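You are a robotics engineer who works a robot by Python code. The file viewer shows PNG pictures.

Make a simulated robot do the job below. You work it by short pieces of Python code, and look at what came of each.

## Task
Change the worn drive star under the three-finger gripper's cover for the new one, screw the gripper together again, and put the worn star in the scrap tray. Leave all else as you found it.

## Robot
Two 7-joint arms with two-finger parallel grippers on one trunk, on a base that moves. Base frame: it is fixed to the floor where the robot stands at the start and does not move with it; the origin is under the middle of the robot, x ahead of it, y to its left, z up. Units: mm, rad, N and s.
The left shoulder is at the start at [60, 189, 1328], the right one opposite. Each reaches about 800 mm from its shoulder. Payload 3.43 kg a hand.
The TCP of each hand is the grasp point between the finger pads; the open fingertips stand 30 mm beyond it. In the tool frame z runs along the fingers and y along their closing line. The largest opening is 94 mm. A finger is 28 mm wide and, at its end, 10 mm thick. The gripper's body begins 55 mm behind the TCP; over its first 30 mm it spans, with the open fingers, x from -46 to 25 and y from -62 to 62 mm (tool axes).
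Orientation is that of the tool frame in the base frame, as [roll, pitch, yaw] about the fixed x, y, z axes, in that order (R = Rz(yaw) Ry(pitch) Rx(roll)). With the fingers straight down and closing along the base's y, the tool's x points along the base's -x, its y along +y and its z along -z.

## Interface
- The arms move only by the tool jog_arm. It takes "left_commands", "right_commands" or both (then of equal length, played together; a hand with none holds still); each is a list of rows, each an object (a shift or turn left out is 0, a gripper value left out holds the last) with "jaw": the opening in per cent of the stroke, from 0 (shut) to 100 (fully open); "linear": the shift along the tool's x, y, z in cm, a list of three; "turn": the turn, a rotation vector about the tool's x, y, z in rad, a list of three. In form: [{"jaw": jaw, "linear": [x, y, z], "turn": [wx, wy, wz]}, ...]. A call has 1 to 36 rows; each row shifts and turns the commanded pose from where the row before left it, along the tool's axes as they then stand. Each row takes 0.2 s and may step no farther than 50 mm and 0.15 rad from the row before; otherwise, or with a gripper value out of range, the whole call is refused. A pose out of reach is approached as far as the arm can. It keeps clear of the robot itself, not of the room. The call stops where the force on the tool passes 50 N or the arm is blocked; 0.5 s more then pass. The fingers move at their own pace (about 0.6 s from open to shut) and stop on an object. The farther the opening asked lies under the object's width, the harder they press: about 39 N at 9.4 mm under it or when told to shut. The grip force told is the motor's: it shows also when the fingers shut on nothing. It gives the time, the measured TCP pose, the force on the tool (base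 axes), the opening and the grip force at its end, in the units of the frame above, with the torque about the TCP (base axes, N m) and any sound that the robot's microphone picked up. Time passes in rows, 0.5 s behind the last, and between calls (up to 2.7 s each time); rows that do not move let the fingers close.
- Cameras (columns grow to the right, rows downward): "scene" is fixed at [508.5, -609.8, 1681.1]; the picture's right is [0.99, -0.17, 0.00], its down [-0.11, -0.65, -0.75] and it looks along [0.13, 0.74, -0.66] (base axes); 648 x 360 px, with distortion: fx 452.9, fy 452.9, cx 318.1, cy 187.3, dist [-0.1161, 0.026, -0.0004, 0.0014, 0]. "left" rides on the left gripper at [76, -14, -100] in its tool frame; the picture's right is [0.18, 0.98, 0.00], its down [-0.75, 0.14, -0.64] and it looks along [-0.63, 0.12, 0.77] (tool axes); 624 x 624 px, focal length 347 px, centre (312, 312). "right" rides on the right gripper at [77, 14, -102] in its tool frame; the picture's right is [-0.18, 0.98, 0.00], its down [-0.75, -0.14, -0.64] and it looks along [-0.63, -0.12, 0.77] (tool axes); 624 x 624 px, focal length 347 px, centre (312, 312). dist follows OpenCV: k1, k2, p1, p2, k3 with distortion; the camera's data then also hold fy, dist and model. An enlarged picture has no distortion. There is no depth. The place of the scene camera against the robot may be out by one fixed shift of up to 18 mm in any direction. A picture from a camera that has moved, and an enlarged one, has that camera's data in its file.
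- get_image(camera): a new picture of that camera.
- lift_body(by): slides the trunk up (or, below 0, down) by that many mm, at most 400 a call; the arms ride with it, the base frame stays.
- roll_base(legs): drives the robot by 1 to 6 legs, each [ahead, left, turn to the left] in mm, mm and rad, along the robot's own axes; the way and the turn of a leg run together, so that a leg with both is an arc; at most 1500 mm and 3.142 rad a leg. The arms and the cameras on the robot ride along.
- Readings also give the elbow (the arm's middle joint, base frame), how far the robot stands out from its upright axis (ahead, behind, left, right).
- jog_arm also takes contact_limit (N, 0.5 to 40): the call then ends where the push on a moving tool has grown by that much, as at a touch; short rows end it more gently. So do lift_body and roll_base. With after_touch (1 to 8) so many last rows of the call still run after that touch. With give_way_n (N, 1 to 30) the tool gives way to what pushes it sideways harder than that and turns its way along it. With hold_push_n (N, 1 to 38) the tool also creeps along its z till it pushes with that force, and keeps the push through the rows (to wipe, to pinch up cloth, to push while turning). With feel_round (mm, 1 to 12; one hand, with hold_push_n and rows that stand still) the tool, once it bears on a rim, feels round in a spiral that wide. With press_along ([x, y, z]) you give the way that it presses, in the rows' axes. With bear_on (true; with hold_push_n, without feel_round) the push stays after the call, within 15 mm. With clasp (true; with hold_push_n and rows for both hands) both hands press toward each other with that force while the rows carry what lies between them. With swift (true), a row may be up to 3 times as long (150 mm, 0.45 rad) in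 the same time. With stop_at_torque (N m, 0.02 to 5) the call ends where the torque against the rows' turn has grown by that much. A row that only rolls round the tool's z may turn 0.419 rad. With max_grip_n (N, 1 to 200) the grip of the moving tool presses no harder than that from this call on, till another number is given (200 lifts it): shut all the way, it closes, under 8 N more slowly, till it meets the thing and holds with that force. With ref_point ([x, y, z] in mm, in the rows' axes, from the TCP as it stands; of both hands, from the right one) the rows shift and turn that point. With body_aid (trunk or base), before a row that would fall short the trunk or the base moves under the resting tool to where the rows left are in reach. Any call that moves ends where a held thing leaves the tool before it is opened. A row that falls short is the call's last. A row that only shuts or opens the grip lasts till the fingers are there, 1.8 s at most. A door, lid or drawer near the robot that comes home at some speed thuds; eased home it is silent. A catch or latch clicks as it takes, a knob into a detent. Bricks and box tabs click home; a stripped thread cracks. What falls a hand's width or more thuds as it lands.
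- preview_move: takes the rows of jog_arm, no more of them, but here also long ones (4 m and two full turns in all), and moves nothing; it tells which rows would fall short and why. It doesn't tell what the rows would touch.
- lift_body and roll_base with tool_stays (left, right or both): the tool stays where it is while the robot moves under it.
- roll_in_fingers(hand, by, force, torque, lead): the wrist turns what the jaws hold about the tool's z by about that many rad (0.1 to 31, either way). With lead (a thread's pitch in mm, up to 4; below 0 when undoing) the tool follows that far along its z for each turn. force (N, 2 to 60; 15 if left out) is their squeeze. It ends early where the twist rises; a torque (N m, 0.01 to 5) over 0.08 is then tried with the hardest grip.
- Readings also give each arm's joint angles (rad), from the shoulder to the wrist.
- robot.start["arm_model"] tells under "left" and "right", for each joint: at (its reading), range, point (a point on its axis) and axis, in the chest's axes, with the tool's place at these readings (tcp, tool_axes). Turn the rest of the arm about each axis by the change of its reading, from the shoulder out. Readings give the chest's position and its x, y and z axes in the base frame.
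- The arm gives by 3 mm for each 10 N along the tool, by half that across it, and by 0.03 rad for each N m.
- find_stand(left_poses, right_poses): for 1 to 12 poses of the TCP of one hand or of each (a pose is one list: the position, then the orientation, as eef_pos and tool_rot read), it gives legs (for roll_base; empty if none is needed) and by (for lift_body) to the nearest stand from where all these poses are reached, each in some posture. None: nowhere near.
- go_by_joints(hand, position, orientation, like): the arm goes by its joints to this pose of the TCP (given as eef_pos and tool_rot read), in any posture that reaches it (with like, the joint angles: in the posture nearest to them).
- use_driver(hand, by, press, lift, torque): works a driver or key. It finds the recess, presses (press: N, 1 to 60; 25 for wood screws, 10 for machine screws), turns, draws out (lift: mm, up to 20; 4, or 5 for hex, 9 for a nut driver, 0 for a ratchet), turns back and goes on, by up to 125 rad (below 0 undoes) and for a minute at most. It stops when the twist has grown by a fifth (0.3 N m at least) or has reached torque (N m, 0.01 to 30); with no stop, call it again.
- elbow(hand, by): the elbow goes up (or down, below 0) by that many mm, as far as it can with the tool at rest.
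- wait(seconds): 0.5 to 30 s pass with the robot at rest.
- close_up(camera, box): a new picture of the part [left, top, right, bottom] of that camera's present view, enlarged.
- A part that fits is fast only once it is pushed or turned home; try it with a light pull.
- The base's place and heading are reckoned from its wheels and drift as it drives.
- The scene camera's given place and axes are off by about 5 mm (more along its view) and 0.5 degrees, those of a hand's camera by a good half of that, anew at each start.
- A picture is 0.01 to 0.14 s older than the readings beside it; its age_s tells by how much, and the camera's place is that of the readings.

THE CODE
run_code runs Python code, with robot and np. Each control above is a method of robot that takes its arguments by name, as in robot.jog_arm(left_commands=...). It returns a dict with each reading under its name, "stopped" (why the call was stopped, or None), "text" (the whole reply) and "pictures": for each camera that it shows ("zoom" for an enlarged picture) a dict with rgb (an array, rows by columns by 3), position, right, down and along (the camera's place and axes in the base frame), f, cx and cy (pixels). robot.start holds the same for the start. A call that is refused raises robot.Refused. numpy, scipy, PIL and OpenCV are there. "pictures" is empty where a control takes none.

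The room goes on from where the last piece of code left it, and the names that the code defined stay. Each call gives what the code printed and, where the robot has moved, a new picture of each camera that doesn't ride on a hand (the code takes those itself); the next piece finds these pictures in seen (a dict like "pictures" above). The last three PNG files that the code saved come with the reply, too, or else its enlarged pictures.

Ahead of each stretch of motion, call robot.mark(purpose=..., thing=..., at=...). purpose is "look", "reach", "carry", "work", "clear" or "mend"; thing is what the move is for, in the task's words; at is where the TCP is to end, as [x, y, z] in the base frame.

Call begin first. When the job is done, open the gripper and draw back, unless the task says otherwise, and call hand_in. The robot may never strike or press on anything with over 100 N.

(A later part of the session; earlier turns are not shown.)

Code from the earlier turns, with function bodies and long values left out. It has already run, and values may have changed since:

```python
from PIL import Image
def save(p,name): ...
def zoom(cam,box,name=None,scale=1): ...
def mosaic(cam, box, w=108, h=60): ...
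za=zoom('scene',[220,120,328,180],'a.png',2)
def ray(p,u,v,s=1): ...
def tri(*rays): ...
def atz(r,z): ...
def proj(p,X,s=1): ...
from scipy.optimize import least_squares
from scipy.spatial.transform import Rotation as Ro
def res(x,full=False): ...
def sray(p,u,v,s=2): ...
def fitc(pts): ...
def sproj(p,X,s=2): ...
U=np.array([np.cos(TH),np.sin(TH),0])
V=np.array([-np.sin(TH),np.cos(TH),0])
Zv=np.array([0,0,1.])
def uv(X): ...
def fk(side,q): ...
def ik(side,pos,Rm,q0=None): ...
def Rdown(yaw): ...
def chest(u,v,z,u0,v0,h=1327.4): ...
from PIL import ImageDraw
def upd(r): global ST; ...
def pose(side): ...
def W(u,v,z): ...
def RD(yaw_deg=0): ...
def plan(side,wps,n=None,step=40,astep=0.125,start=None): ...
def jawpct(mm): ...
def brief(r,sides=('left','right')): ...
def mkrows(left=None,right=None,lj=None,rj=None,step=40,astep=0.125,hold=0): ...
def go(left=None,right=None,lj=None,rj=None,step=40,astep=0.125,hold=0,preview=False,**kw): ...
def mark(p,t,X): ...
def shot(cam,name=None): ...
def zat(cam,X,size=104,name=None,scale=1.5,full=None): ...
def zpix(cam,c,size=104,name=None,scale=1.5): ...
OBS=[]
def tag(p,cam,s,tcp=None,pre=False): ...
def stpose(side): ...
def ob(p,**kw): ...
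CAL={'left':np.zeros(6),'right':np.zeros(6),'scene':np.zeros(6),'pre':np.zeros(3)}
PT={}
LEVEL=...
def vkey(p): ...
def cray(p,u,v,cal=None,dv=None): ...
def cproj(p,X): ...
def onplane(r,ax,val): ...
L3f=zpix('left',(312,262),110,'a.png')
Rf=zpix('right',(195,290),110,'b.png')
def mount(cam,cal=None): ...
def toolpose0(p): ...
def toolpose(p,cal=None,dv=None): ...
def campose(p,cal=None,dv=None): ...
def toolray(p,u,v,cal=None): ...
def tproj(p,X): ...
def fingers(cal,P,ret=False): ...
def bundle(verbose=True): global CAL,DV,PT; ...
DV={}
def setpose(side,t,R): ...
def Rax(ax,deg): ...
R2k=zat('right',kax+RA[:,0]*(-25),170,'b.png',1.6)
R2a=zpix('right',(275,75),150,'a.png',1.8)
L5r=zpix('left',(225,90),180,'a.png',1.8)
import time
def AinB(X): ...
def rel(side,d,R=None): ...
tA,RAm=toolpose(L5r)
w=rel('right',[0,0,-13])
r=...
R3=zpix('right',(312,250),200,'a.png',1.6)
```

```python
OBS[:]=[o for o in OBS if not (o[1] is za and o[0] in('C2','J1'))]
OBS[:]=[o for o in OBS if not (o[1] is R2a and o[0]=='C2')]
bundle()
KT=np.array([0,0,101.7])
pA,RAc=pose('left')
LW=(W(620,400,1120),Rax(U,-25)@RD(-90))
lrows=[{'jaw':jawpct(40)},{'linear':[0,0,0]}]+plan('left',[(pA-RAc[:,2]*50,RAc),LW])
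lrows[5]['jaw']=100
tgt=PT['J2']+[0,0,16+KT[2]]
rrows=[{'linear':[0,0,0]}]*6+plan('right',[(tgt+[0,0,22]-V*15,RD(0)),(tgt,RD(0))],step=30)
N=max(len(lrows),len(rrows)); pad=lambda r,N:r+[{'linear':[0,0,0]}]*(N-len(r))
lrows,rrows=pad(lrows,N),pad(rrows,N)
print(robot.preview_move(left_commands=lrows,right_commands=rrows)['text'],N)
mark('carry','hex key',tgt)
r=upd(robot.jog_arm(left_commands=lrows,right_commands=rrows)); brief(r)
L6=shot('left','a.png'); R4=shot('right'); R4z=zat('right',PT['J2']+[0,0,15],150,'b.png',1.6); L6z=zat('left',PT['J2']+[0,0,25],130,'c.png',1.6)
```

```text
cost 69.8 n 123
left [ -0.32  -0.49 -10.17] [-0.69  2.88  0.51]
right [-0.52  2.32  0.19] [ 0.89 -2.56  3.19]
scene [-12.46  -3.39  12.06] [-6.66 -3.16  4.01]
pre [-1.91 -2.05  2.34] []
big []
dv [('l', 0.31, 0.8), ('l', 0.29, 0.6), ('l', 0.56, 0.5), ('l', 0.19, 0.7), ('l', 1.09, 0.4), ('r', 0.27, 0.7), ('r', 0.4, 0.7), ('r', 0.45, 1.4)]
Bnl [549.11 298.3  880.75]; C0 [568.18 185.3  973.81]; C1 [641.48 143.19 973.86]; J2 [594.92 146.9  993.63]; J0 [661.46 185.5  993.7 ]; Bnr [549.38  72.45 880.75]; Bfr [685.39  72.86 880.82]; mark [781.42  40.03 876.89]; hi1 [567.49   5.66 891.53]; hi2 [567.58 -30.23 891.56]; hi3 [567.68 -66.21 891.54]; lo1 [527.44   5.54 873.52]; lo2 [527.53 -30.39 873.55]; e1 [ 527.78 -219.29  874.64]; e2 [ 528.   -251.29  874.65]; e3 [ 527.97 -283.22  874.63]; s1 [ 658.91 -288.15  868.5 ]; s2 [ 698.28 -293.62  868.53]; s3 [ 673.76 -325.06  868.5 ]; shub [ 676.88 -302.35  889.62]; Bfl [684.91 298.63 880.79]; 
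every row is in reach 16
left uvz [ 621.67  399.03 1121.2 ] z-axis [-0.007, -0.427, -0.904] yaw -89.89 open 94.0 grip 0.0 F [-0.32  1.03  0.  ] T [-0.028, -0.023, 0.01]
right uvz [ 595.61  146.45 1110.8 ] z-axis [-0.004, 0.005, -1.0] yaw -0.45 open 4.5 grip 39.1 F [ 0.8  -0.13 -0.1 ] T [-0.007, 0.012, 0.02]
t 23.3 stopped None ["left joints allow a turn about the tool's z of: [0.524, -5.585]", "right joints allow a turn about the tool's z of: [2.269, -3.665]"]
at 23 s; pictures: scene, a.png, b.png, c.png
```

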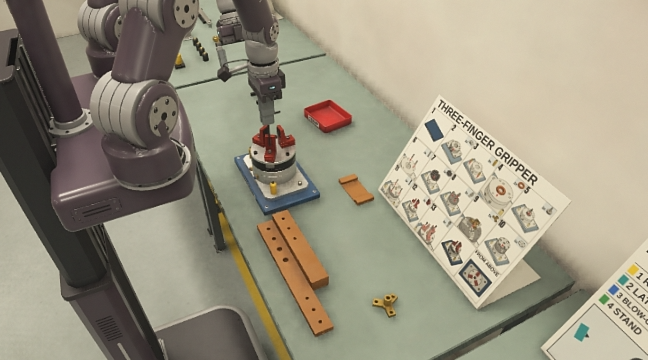

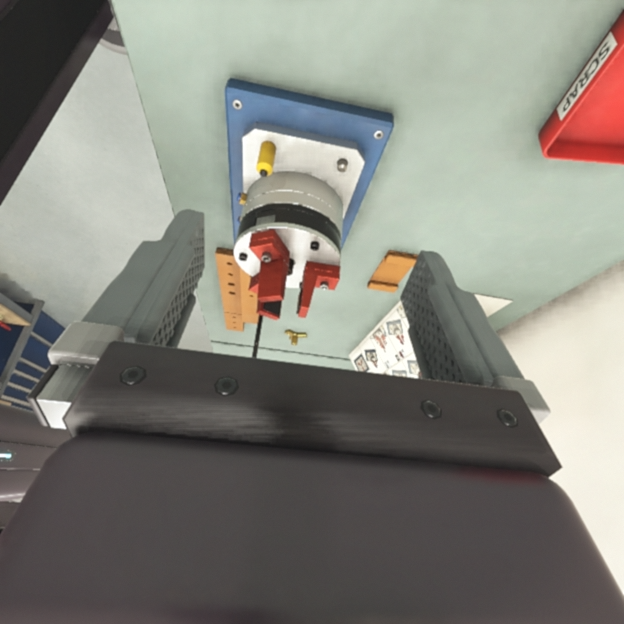

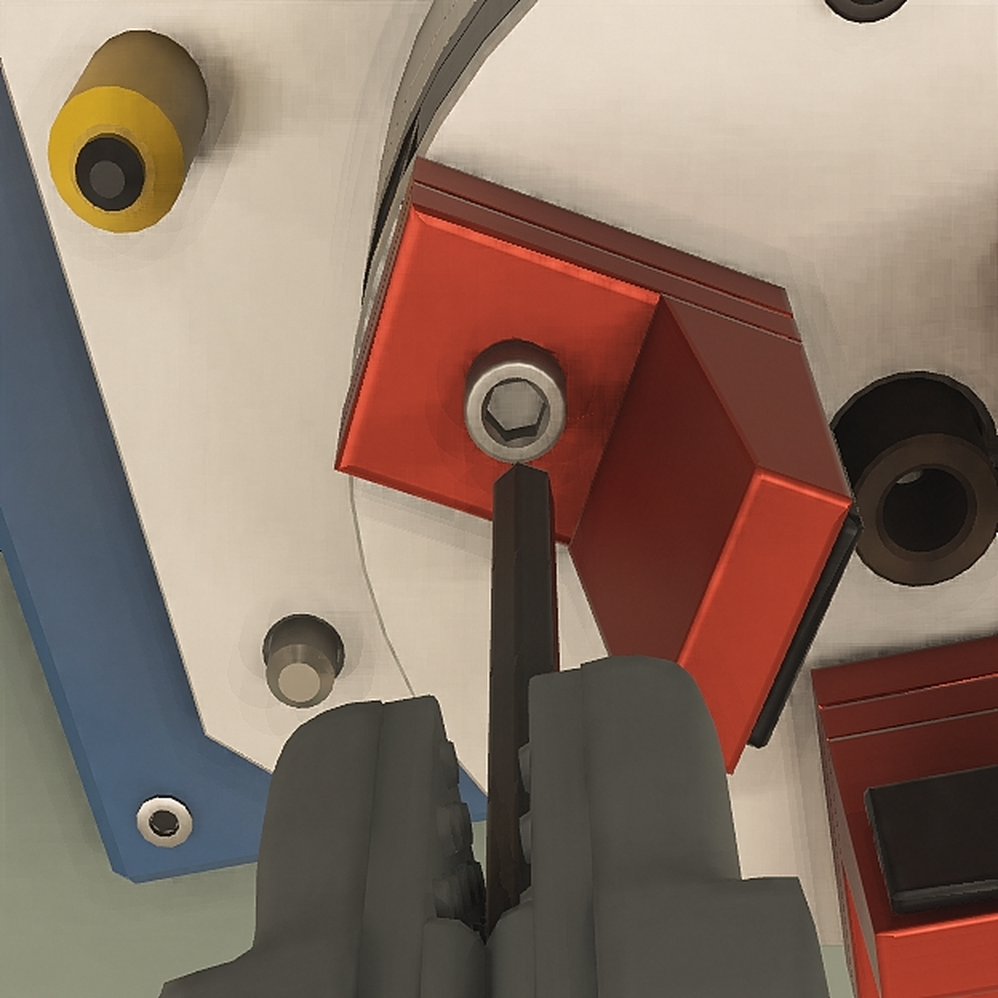

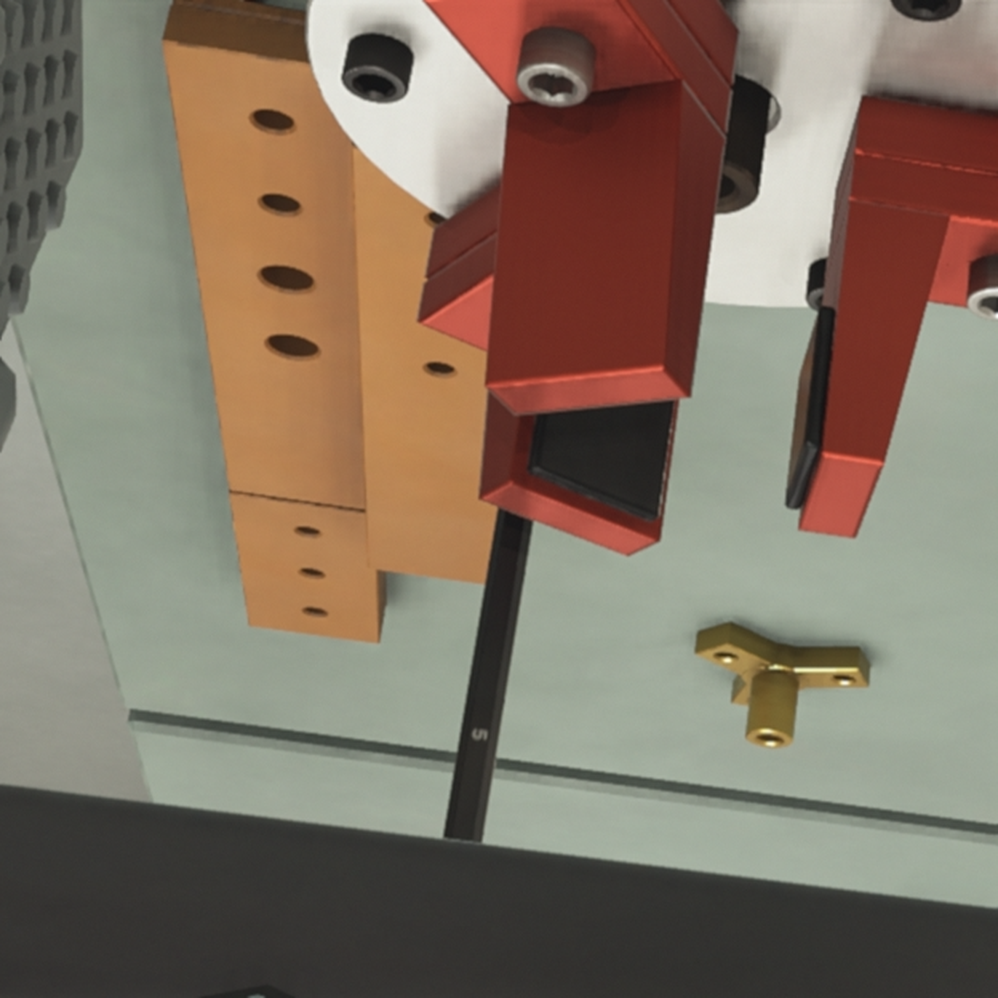

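```python
S4=tag(zoom('scene',[220,108,328,168],'a.png',2),'scene',2)
R4w=zat('right',W(620,185,975),200,'b.png',2); L6w=zat('left',W(620,215,950),220,'c.png',2)
```

```text
at 23 s; pictures: a.png, b.png, c.png
```

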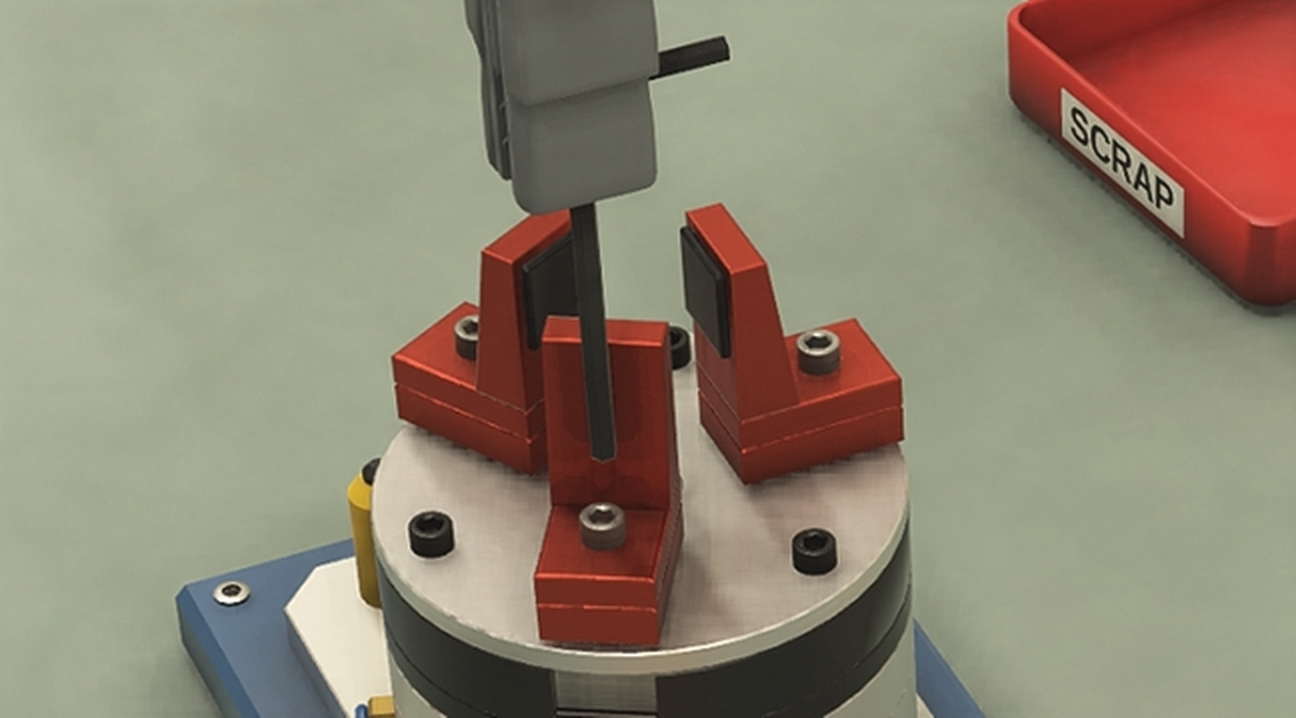

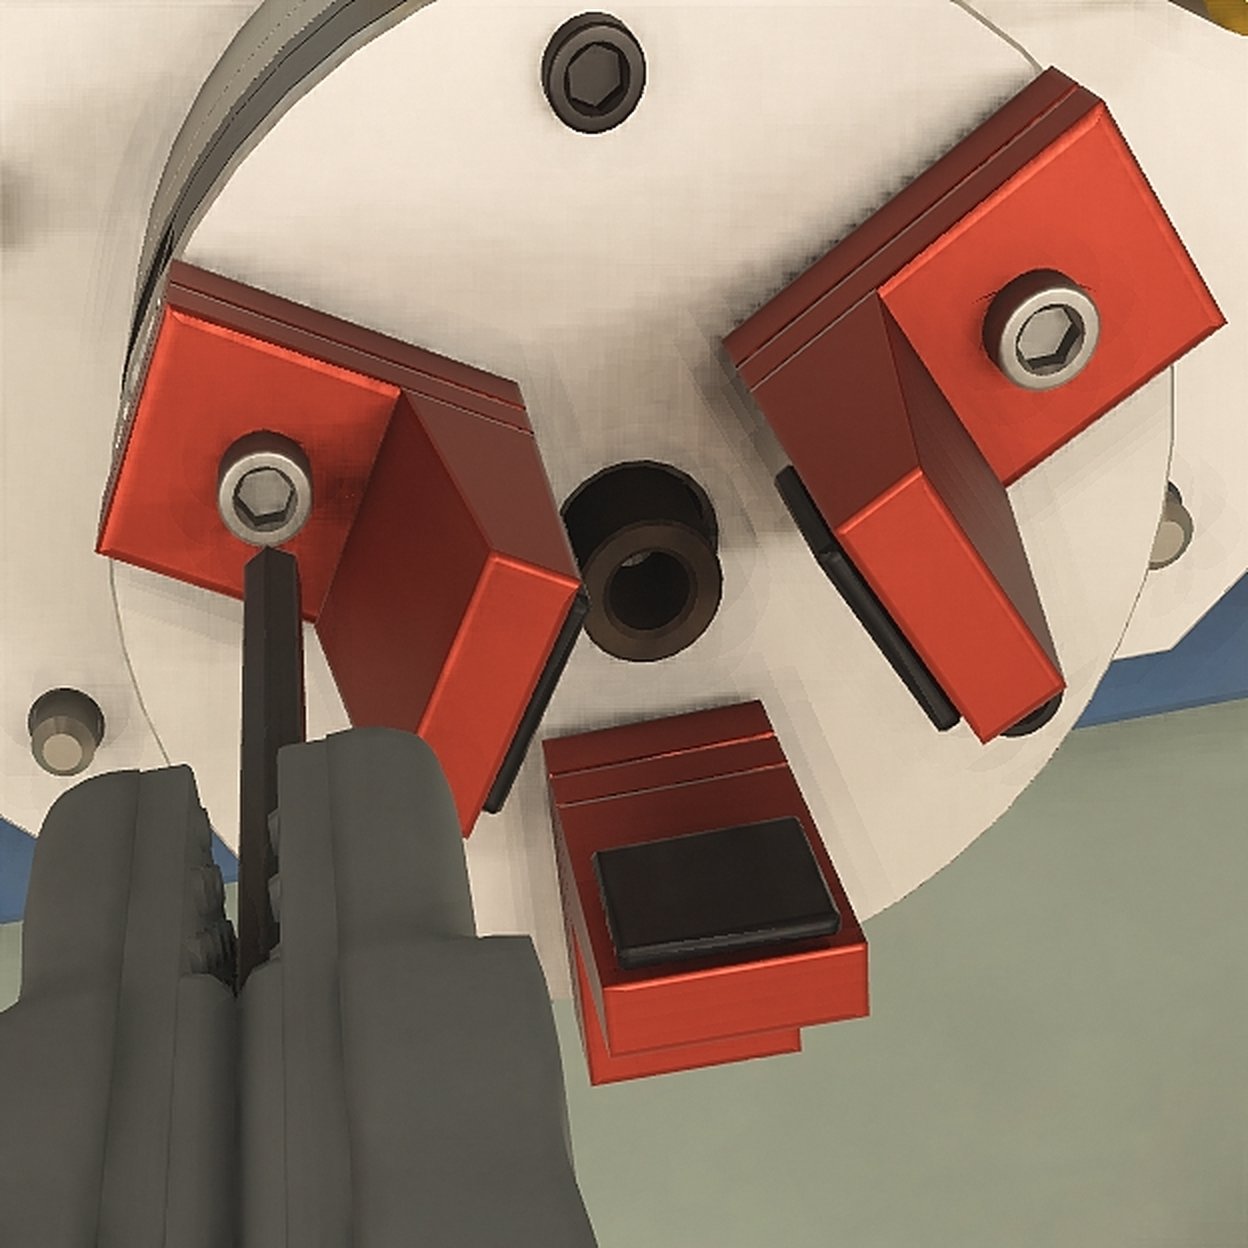

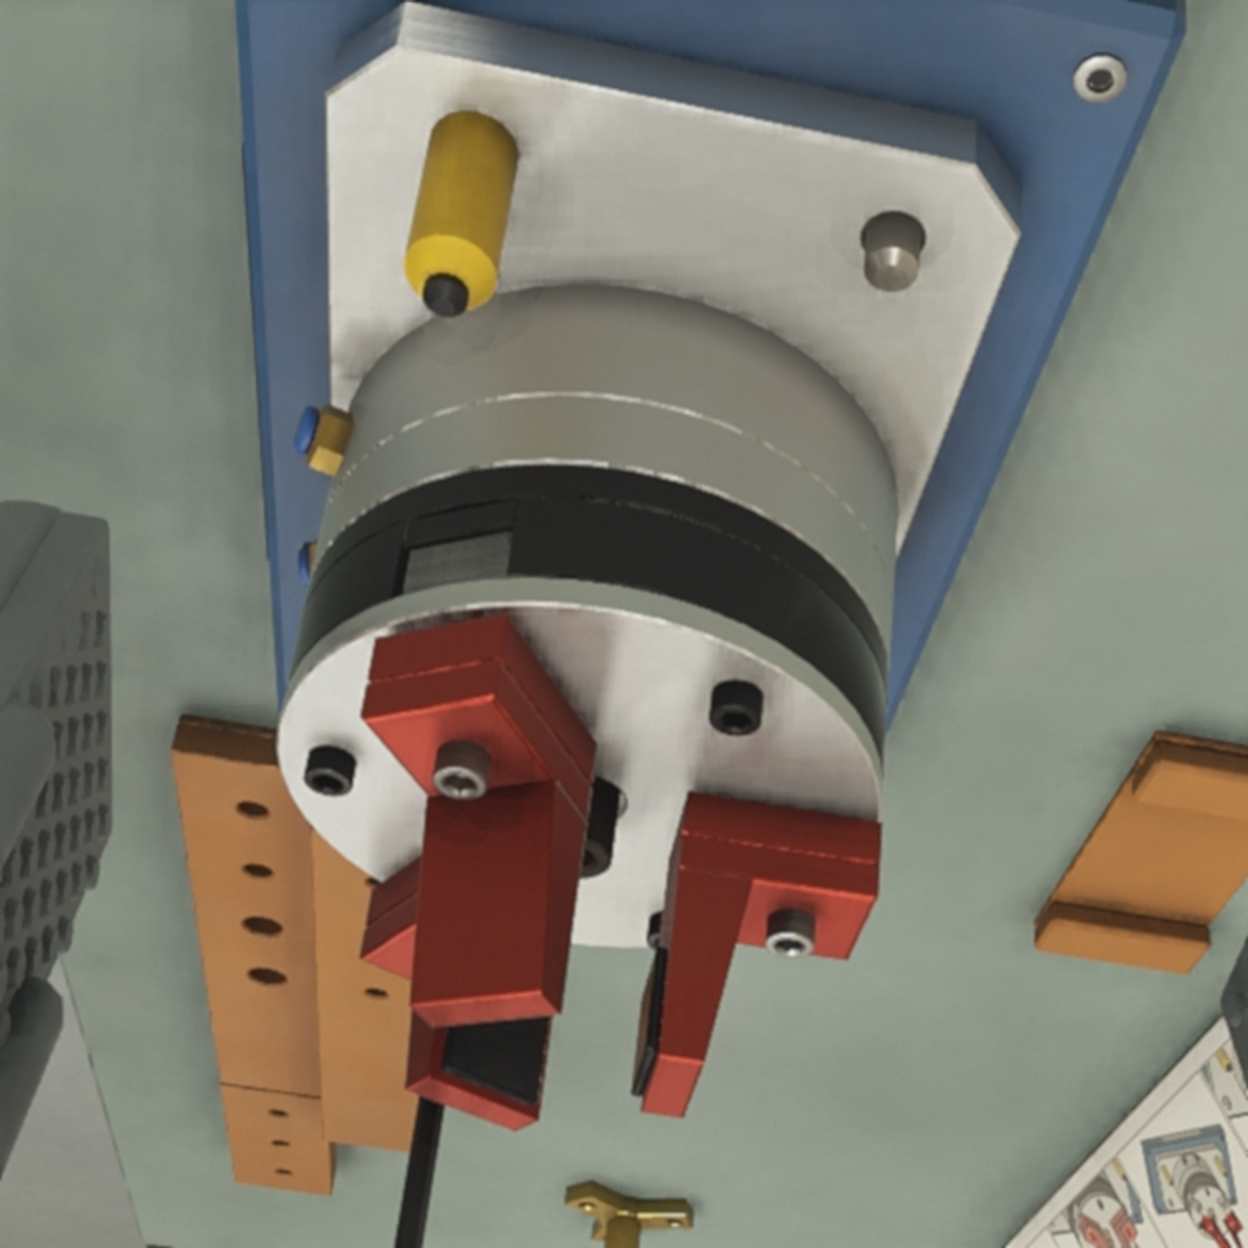

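```python
ob(R4z,J2=(515,412),Bfr=(164,821),hub=(924,509)); ob(R4w,C0=(593,79),J1=(1049,337),hub=(649,590))
ob(L6z,C0=(374,82),J1=(553,86),lo1=(272,123),lo2=(279,205),hi3=(438,369),e1=(307,531),e2=(312,573),e3=(315,612),shub=(769,740),s1=(725,657),s2=(845,680))
ob(L6w,Bfl=(1100,79),C2=(735,719),J0=(790,943))
ob(R3,C1=(294,71),J0=(579,110))
CAL['fl']=np.zeros(3); FI={'left':0,'right':1,'scene':2}
def cdir(p,u,v,cal=None):
    s=p.get('s',1); f=p['f']*(1+(cal or CAL)['fl'][FI[p['cam']]]); return np.array([(u/s-p['cx'])/f,(v/s-p['cy'])/f,1])
def cpix(p,d,cal=None):
    f=p['f']*(1+(cal or CAL)['fl'][FI[p['cam']]]); return np.array([p['cx']+f*d[0]/d[2],p['cy']+f*d[1]/d[2]])*p.get('s',1)
def cray(p,u,v,cal=None,dv=None):
    o,Rc=campose(p,cal,dv); d=Rc@cdir(p,u,v,cal); return o,d/np.linalg.norm(d)
def cproj(p,X):
    o,Rc=campose(p); return cpix(p,Rc.T@(np.array(X,float)-o))
def toolray(p,u,v,cal=None):
    tm,Rm=mount(p['cam'],cal); d=Rm@cdir(p,u,v,cal); return tm,d/np.linalg.norm(d)
def tproj(p,X):
    tm,Rm=mount(p['cam']); return cpix(p,Rm.T@(np.array(X,float)-tm))
def bundle(verbose=True,show=None):
    global CAL,PT,DV
    cnt={}
    for k,p,u,v in OBS: cnt.setdefault(k,set()).add(vkey(p))
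    nm=[k for k in cnt if len(cnt[k])>1]; O=[o for o in OBS if o[0] in nm]
    vs=sorted({vkey(p) for _,p,_,_ in O if p['cam']!='scene'})
    X0=[PT[k] if k in PT else tri(*[cray(p,u,v) for kk,p,u,v in O if kk==k])[0] for k in nm]
    x0=np.r_[CAL['left'],CAL['right'],CAL['scene'],CAL['pre'],CAL['fl'],np.ravel([DV.get(k,np.zeros(6)) for k in vs]),np.ravel(X0)]
    vk={id(p):vkey(p) for _,p,_,_ in O}; rep={vk[id(p)]:p for _,p,_,_ in O}; allv=list(rep)
    vi=np.array([allv.index(vk[id(p)]) for _,p,_,_ in O]); pi=np.array([nm.index(o[0]) for o in O]); ci=np.array([FI[o[1]['cam']] for o in O])
    F=np.array([o[1]['f'] for o in O]); XY=np.array([[u/p['s']-p['cx'],v/p['s']-p['cy']] for _,p,u,v in O])
    def un(x):
        cal={'left':x[:6],'right':x[6:12],'scene':x[12:18],'pre':x[18:21],'fl':x[21:24]}
        dv={k:x[24+6*i:30+6*i] for i,k in enumerate(vs)}
        return cal,dv,dict(zip(nm,x[24+6*len(vs):].reshape(-1,3)))
    memo={}
    def f(x,parts=False):
        cal,dv,P=un(x); cp=[]
        for k in allv:
            p=rep[k]; key=(k,cal[p['cam']].tobytes(),dv[k].tobytes() if k in dv else 0,cal['pre'].tobytes() if p.get('pre') else 0)
            if key not in memo: memo[key]=campose(p,cal,dv.get(k))
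            cp.append(memo[key])
        o=np.array([c[0] for c in cp])[vi]; Rc=np.array([c[1] for c in cp])[vi]; X=x[24+6*len(vs):].reshape(-1,3)[pi]
        d=np.einsum('nji,nj->ni',Rc,X-o); e=(F*(1+cal['fl'][ci])/d[:,2])[:,None]*d[:,:2]-XY
        if parts: return [(O[i][0],O[i][1]['cam'],e[i]*d[i,2]/F[i]) for i in range(len(O))]
        out=list((e/np.hypot(0.7,0.08*F/d[:,2])[:,None]).ravel())
        for g in LEVEL:
            g=[k for k in g if k in P]
            if g: zm=np.mean([P[k][2] for k in g]); out+=[(P[k][2]-zm)/0.15 for k in g]
        for c in('left','right'): out+=list(cal[c][:3]/[1.8,1.8,4])+list(cal[c][3:]/0.004)
        out+=list(cal['scene'][:3]/12)+list(cal['scene'][3:]/0.008)+list(cal['pre']/[5,5,0.01])+list(cal['fl']/0.01)
        for k in vs: out+=list(dv[k][:3]/0.5)+list(dv[k][3:]/0.0012)
        key=(x[:12].tobytes(),x[21:24].tobytes())
        if key not in memo: memo[key]=list(fingers(cal,P))
        return np.array(out+memo[key])
    s=least_squares(f,x0,x_scale='jac',loss='soft_l1',f_scale=2.5,max_nfev=15)
    CAL,DV,P=un(s.x); PT.update(P)
    if verbose:
        print('cost',round(s.cost,1),'n',len(s.fun)-len(x0),'fl',CAL['fl']*100)
        for k in ('left','right','scene'): print(k,CAL[k][:3],CAL[k][3:]*1000)
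        print('big',[(k,c,np.round(e,2).tolist()) for k,c,e in f(s.x,True) if np.linalg.norm(e)>0.35])
        print('dv',[ (k[0][0],round(float(np.linalg.norm(v[:3])),2),round(float(np.linalg.norm(v[3:])*1000),1)) for k,v in DV.items()][-14:])
        for k in (show or nm): print(k,uv(PT[k]),end='; ')
        print()
bundle(); print(fingers(CAL,PT,True)[0])
```

```text
cost 82.6 n 168 fl [ 0.13  0.05 -0.04]
left [ -0.29  -0.21 -10.34] [0.46 2.83 0.43]
right [-0.49  2.31  0.09] [ 0.14 -2.77  2.97]
scene [-12.59  -3.07  12.07] [-7.06 -3.55  4.27]
big [('Bfr', 'left', [-0.35, -0.1]), ('hi3', 'left', [0.44, 0.08]), ('s2', 'left', [-0.47, -0.12])]
dv [('l', 0.3, 0.3), ('l', 0.25, 0.5), ('l', 0.21, 0.8), ('l', 0.2, 1.0), ('l', 0.24, 0.9), ('l', 1.27, 0.4), ('r', 0.29, 0.7), ('r', 0.46, 0.9), ('r', 0.38, 0.4), ('r', 0.33, 1.2), ('r', 0.64, 1.4)]
Bnl [549.   298.25 880.51]; C0 [568.06 185.65 973.12]; C1 [641.55 143.52 973.23]; J2 [594.87 147.19 993.16]; J0 [661.5  185.92 993.18]; Bnr [549.26  72.33 880.55]; Bfr [685.27  72.88 880.57]; mark [781.39  40.08 876.71]; hi1 [567.37   5.53 891.44]; hi2 [567.47 -30.38 891.47]; hi3 [567.55 -66.34 891.46]; lo1 [527.32   5.33 873.5 ]; lo2 [527.37 -30.53 873.5 ]; e1 [ 527.75 -219.36  874.4 ]; e2 [ 528.01 -251.37  874.41]; e3 [ 527.99 -283.32  874.4 ]; s1 [ 658.95 -288.21  868.37]; s2 [ 698.45 -293.66  868.36]; s3 [ 673.86 -325.11  868.35]; shub [ 676.98 -302.39  889.44]; Bfl [684.75 298.73 880.57]; J1 [594.6  224.14 993.32]; C2 [641.4  228.15 973.12]; hub [618.05 185.91 978.29]; 
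[14.67  0.96 29.43]
at 23 s; pictures: none, as the robot has not moved
```

```python
tB,RBm=toolpose(R4z)
def linedist(p,X0,X1,px):
    a=cproj(p,X0);b=cproj(p,X1);n=np.array([-(b-a)[1],(b-a)[0]]);n/=np.linalg.norm(n); return (np.array(px)-a)@n
def f(x):
    tip=x[:3]; top=np.array([x[3],x[4],30.]); w=lambda X:tB+RBm@X
    out=list((cproj(R4z,w(tip+[2.89,0,0]))-[518,462])/2)+list((cproj(S4,w(tip+[0.3,-2.5,0]))-[604,461])/1.5)
    out+=[linedist(L6z,w(tip),w(top),px)/1.5 for px in[(513,520),(463,835)]]
    out+=[linedist(S4,w(tip),w(top),(582,212))/1.5,linedist(R4z,w(tip),w(top),(524.5,660))/2,x[4]/0.3]
    return out
s=least_squares(f,[0,0,101.7,0,0]); print(s.x,s.fun)
KT=s.x[:3].copy(); KTOP=np.array([s.x[3],s.x[4],30.])
print('tip world',uv(tB+RBm@KT),'J2',uv(PT['J2']),'key dir',np.round(uv(RBm@(KT-KTOP))/71.7,4).tolist())
```

```text
[ -0.9    0.12 101.99  -0.47   0.06] [-0.28 -1.39  1.82 -1.27  0.43 -0.71 -0.96  0.03  0.2 ]
tip world [ 596.52  147.52 1009.22] J2 [594.87 147.19 993.16] key dir [0.0037, 0.0063, -1.004]
at 23 s; pictures: none, as the robot has not moved
```

```python
def Rkey(yaw):
    # orientation that makes the key's shaft plumb
    d=(KT-KTOP); d=d/np.linalg.norm(d); ax=np.cross(d,[0,0,1.]); return RD(yaw)@Ro.from_rotvec(ax).as_matrix()
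def overscrew(X,h,yaw=0):
    R=Rkey(yaw); return (np.array(X)+[0,0,h]-R@KT,R)
setpose('right',tB,RBm)
w=overscrew(PT['J2'],5)
mark('work','jaw screw (near right)',w[0])
go(right=[w],step=10)
r=upd(robot.use_driver(hand='right',by=-50,press=10,lift=5)); brief(r,['right']); print([k for k in r])
R5z=zat('right',PT['J2']+[0,0,10],150,'a.png',1.6); S5=tag(zoom('scene',[220,108,328,168],'b.png',2),'scene',2)
```

```text
right uvz [ 594.96  147.06 1099.8 ] z-axis [-0.005, 0.001, -1.0] yaw 0.41 open 4.5 grip 38.9 F [-0.19  0.06 -0.1 ] T [-0.01, 0.003, 0.02]
t 24.1 stopped None ["right joints allow a turn about the tool's z of: [2.269, -3.665]"]
right uvz [ 594.14  147.1  1100.2 ] z-axis [0.014, -0.01, -1.0] yaw 170.53 open 4.5 grip 39.0 F [ 0.32 -1.03 -0.6 ] T [0.012, 0.007, -0.02]
t 79.5 stopped None ['turned: -13.02']
['stopped', 'text', 't', 'left_eef_pos', 'left_tool_rot', 'left_contact_force', 'left_wrist_torque', 'left_opening', 'left_finger_force', 'left_joint angles', 'left_elbow', 'right_eef_pos', 'right_tool_rot', 'right_contact_force', 'right_wrist_torque', 'right_opening', 'right_finger_force', 'right_joint angles', 'right_elbow', 'trunk travel left (down, up)', 'robot x, y, heading', 'stands out', 'chest position', 'chest axes', 'turned', 'pictures']
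at 80 s; pictures: scene, a.png, b.png
```

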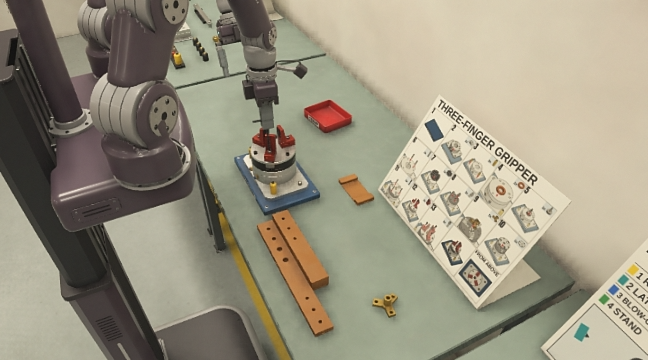

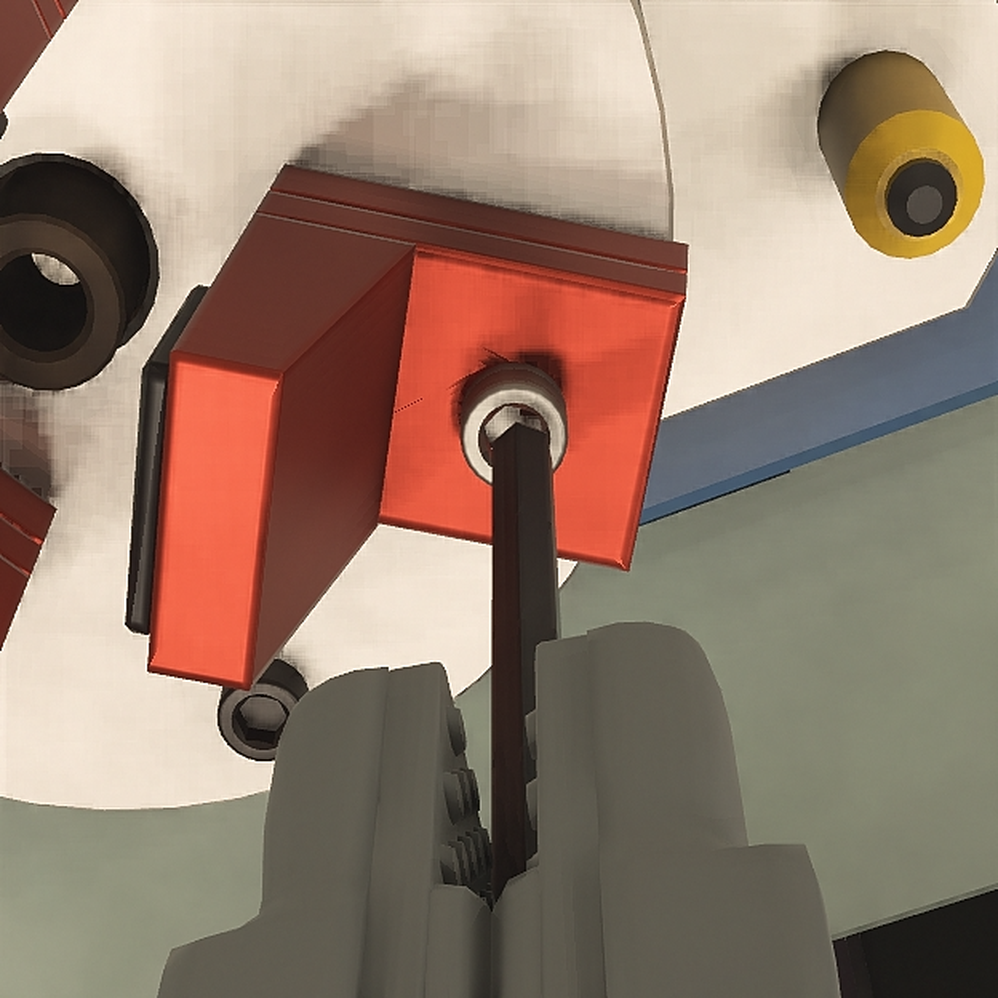

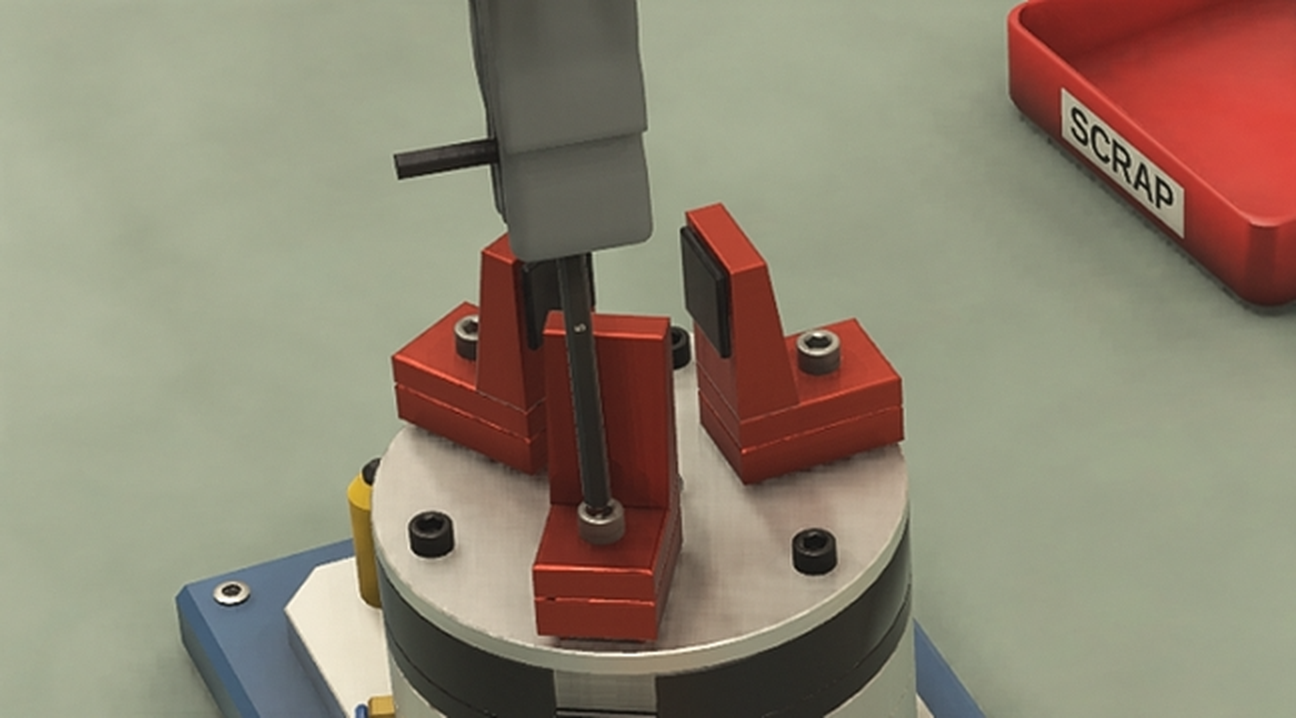

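```python
import datetime; print(r['text'][-400:])
R5w=zat('right',W(618,175,975),220,'a.png',2); S5b=tag(zoom('scene',[243,138,297,168],'b.png',2),'scene',2)
```

```text
inger_force: 39.0
right_joint angles: [-0.698, 0.501, 0.445, 1.768, -0.038, 0.421, -2.243]
right_elbow: [446.0, 190.0, 1537.7]
trunk travel left (down, up): [-906.0, 84.0]
robot x, y, heading: [208.0, 164.6, 0.286]
stands out: [447.0, 253.0, 448.0, 280.0]
chest position: [211.7, 166.0, 1333.7]
chest axes: [[0.9589, 0.2836, -0.0013], [-0.2836, 0.9589, -0.0012], [0.0009, 0.0015, 1.0]]
turned: -13.02
at 80 s; pictures: a.png, b.png
```

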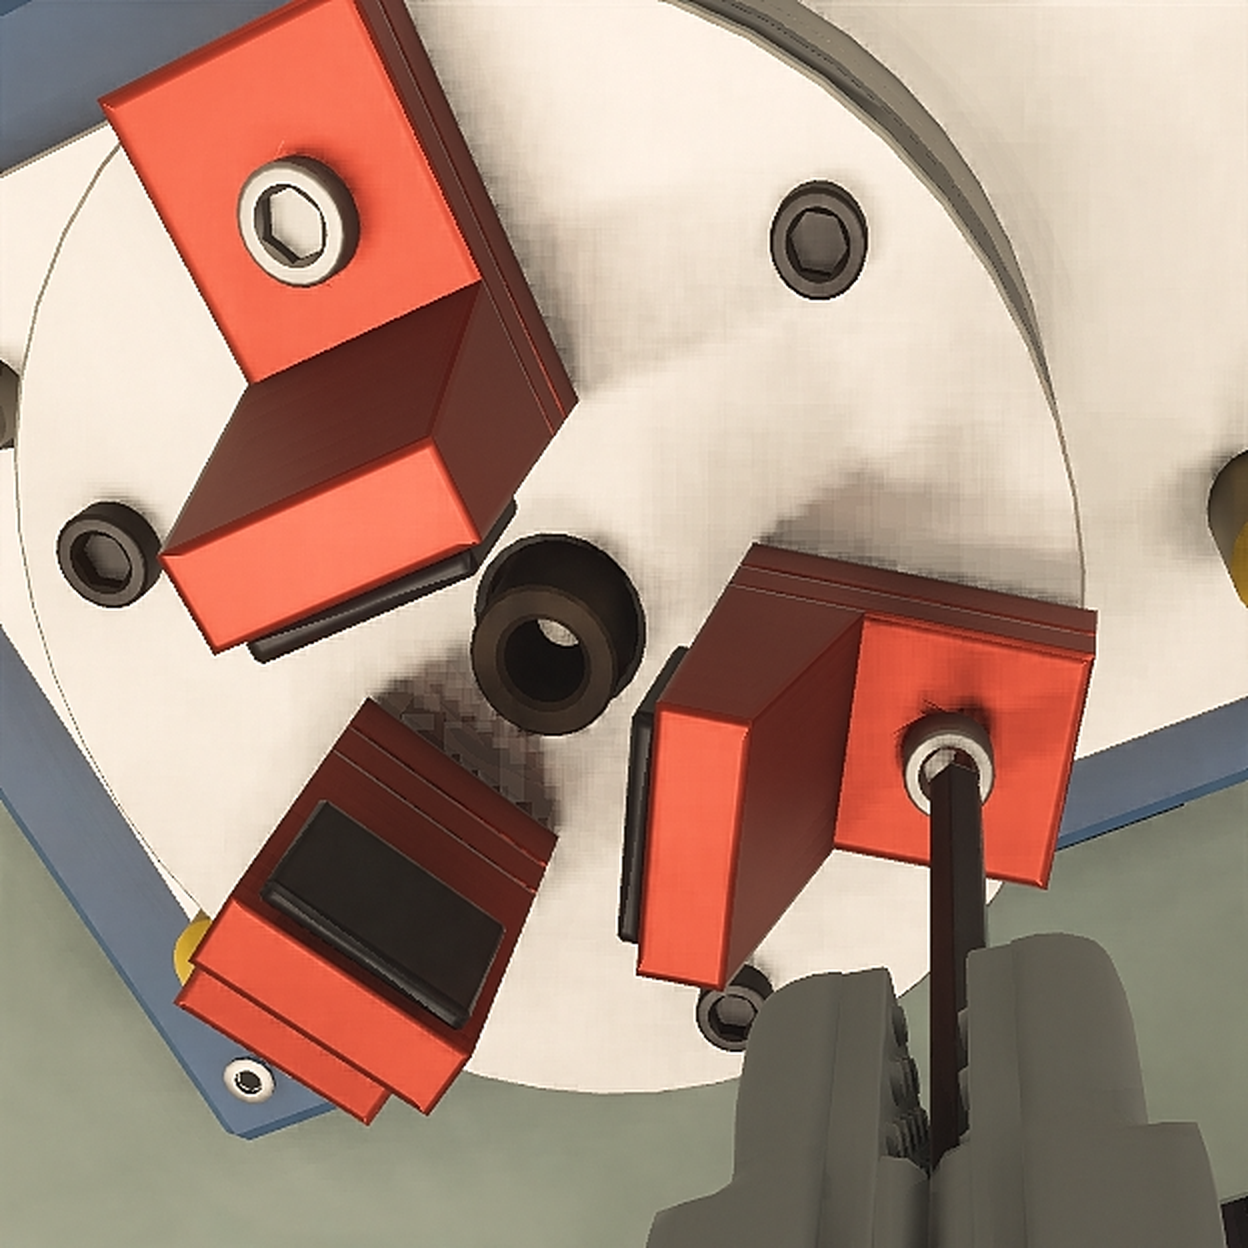

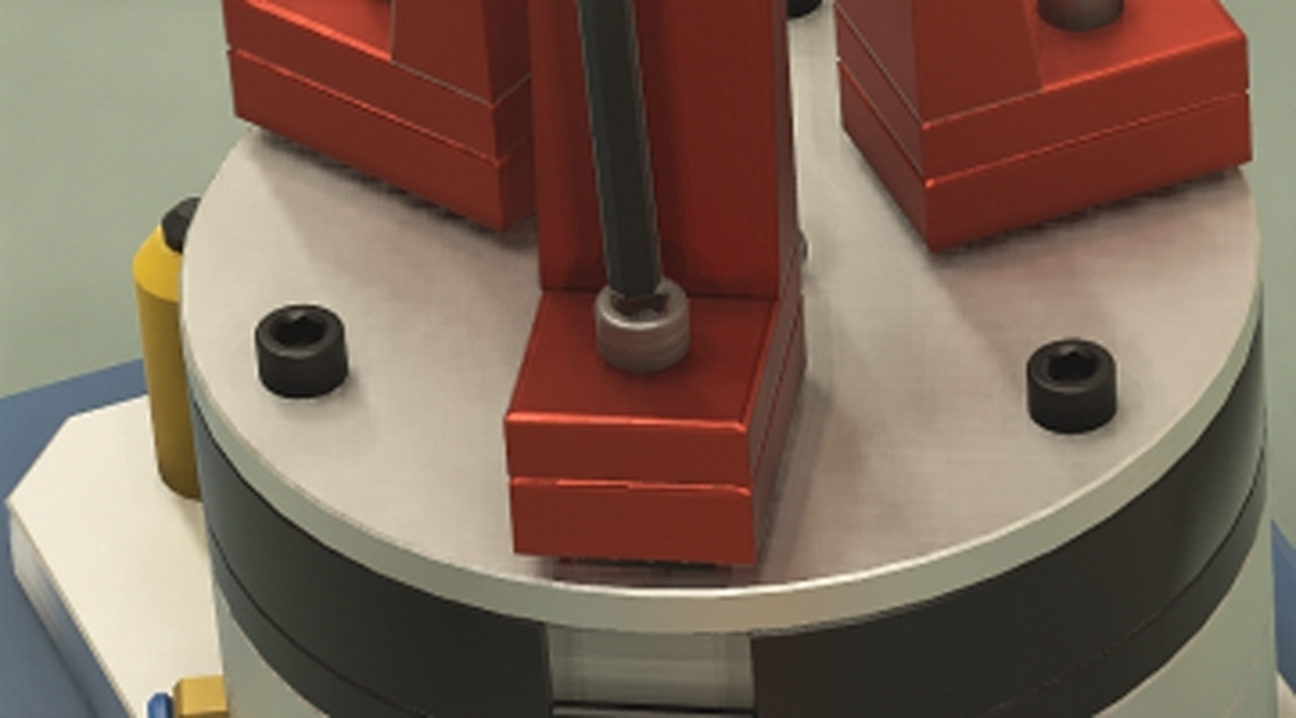

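```python
ob(R5w,C1=(819,245),C2=(101,558),J0=(291,225),Bnl=(248,1081),hub=(542,661)); ob(R5z,C0=(261,718))
bundle(show=['C0','C1','C2','J0','J1','J2','hub'])
def circle3(p,X,r,ax=Zv,n=24):
    a=np.cross(ax,[1,0,0.]);a/=np.linalg.norm(a);b=np.cross(ax,a)
    return [tuple(cproj(p,X+r*(np.cos(t)*a+np.sin(t)*b))) for t in np.linspace(0,2*np.pi,n+1)]
def canvas(p):
    s=p['s']; im=Image.fromarray(p['rgb']).resize((int(p['rgb'].shape[1]*s),int(p['rgb'].shape[0]*s)),Image.LANCZOS); return im,ImageDraw.Draw(im)
X,e=tri(cray(R5z,515,438),cray(S5b,642,305)); print('head',uv(X),e,'was',uv(PT['J2']))
tB,RBm=toolpose(R5z); print('tip',uv(tB+RBm@KT), 'vertex px',tproj(R5z,KT+[2.89,0,0]),'was',tproj(R4z,KT+[2.89,0,0]),R5z['cx'],R5z['cy'],R4z['cx'],R4z['cy'])
print('scene tip',cproj(S5b,tB+RBm@(KT+[0,2.5,0])))
```

```text
cost 90.6 n 180 fl [ 0.13  0.13 -0.04]
left [ -0.3   -0.1  -10.34] [0.04 2.78 0.87]
right [-0.66  2.58  0.03] [ 0.58 -1.71  3.4 ]
scene [-12.26  -2.68  11.34] [-6.61 -3.62  4.42]
big [('hi3', 'left', [0.4, 0.08]), ('s2', 'left', [-0.5, -0.17])]
dv [('l', 0.33, 0.2), ('l', 0.33, 0.7), ('l', 0.38, 0.9), ('l', 0.25, 0.9), ('l', 0.2, 0.9), ('l', 1.35, 0.5), ('r', 0.32, 0.8), ('r', 0.61, 1.0), ('r', 0.44, 0.4), ('r', 0.36, 1.3), ('r', 0.58, 1.2), ('r', 0.62, 0.8)]
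C0 [568.35 185.69 973.2 ]; C1 [641.72 143.48 973.38]; C2 [641.75 228.13 973.19]; J0 [661.68 185.88 993.36]; J1 [594.86 224.15 993.48]; J2 [595.11 147.2  993.32]; hub [617.32 185.78 981.47]; 
head [594.57 146.95 994.49] [0.21, 0.21] was [595.11 147.2  993.32]
tip [593.53 146.04 997.62] vertex px [523.14 423.6 ] was [516.58 456.88] 320.3 786.2 316.2 807.0
scene tip [636.9  302.12]
at 80 s; pictures: none, as the robot has not moved
```

```python
KT=np.array([-0.9,-0.4,101.7])
def curyaw(side):
    R=pose(side)[1]; return np.degrees(np.arctan2(-R[:,0]@V,-R[:,0]@U))
setpose('right',tB,RBm)
w=overscrew(X,4.5,curyaw('right'))
go(right=[w],step=10)
t0=time.time()
r=upd(robot.use_driver(hand='right',by=-50,press=10,lift=5)); brief(r,['right']); print(time.time()-t0)
R6w=zat('right',W(612,170,980),200,'a.png',1.6); S6=tag(zoom('scene',[243,128,297,158],'b.png',2),'scene',2)
```

```text
right uvz [ 596.42  146.01 1100.6 ] z-axis [0.003, -0.006, -1.0] yaw 170.53 open 4.5 grip 39.4 F [-0.19  0.06 -0.3 ] T [-0.044, -0.008, -0.01]
t 80.2 stopped None ["right joints allow a turn about the tool's z of: [5.236, -0.698]"]
right uvz [ 594.79  146.49 1102.3 ] z-axis [0.007, -0.007, -1.0] yaw 164.85 open 4.5 grip 39.1 F [ 0.92 -0.06  0.5 ] T [-0.014, 0.025, -0.01]
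t 128.1 stopped None ['turned: -12.881']
150.09228324890137
at 128 s; pictures: scene, a.png, b.png
```

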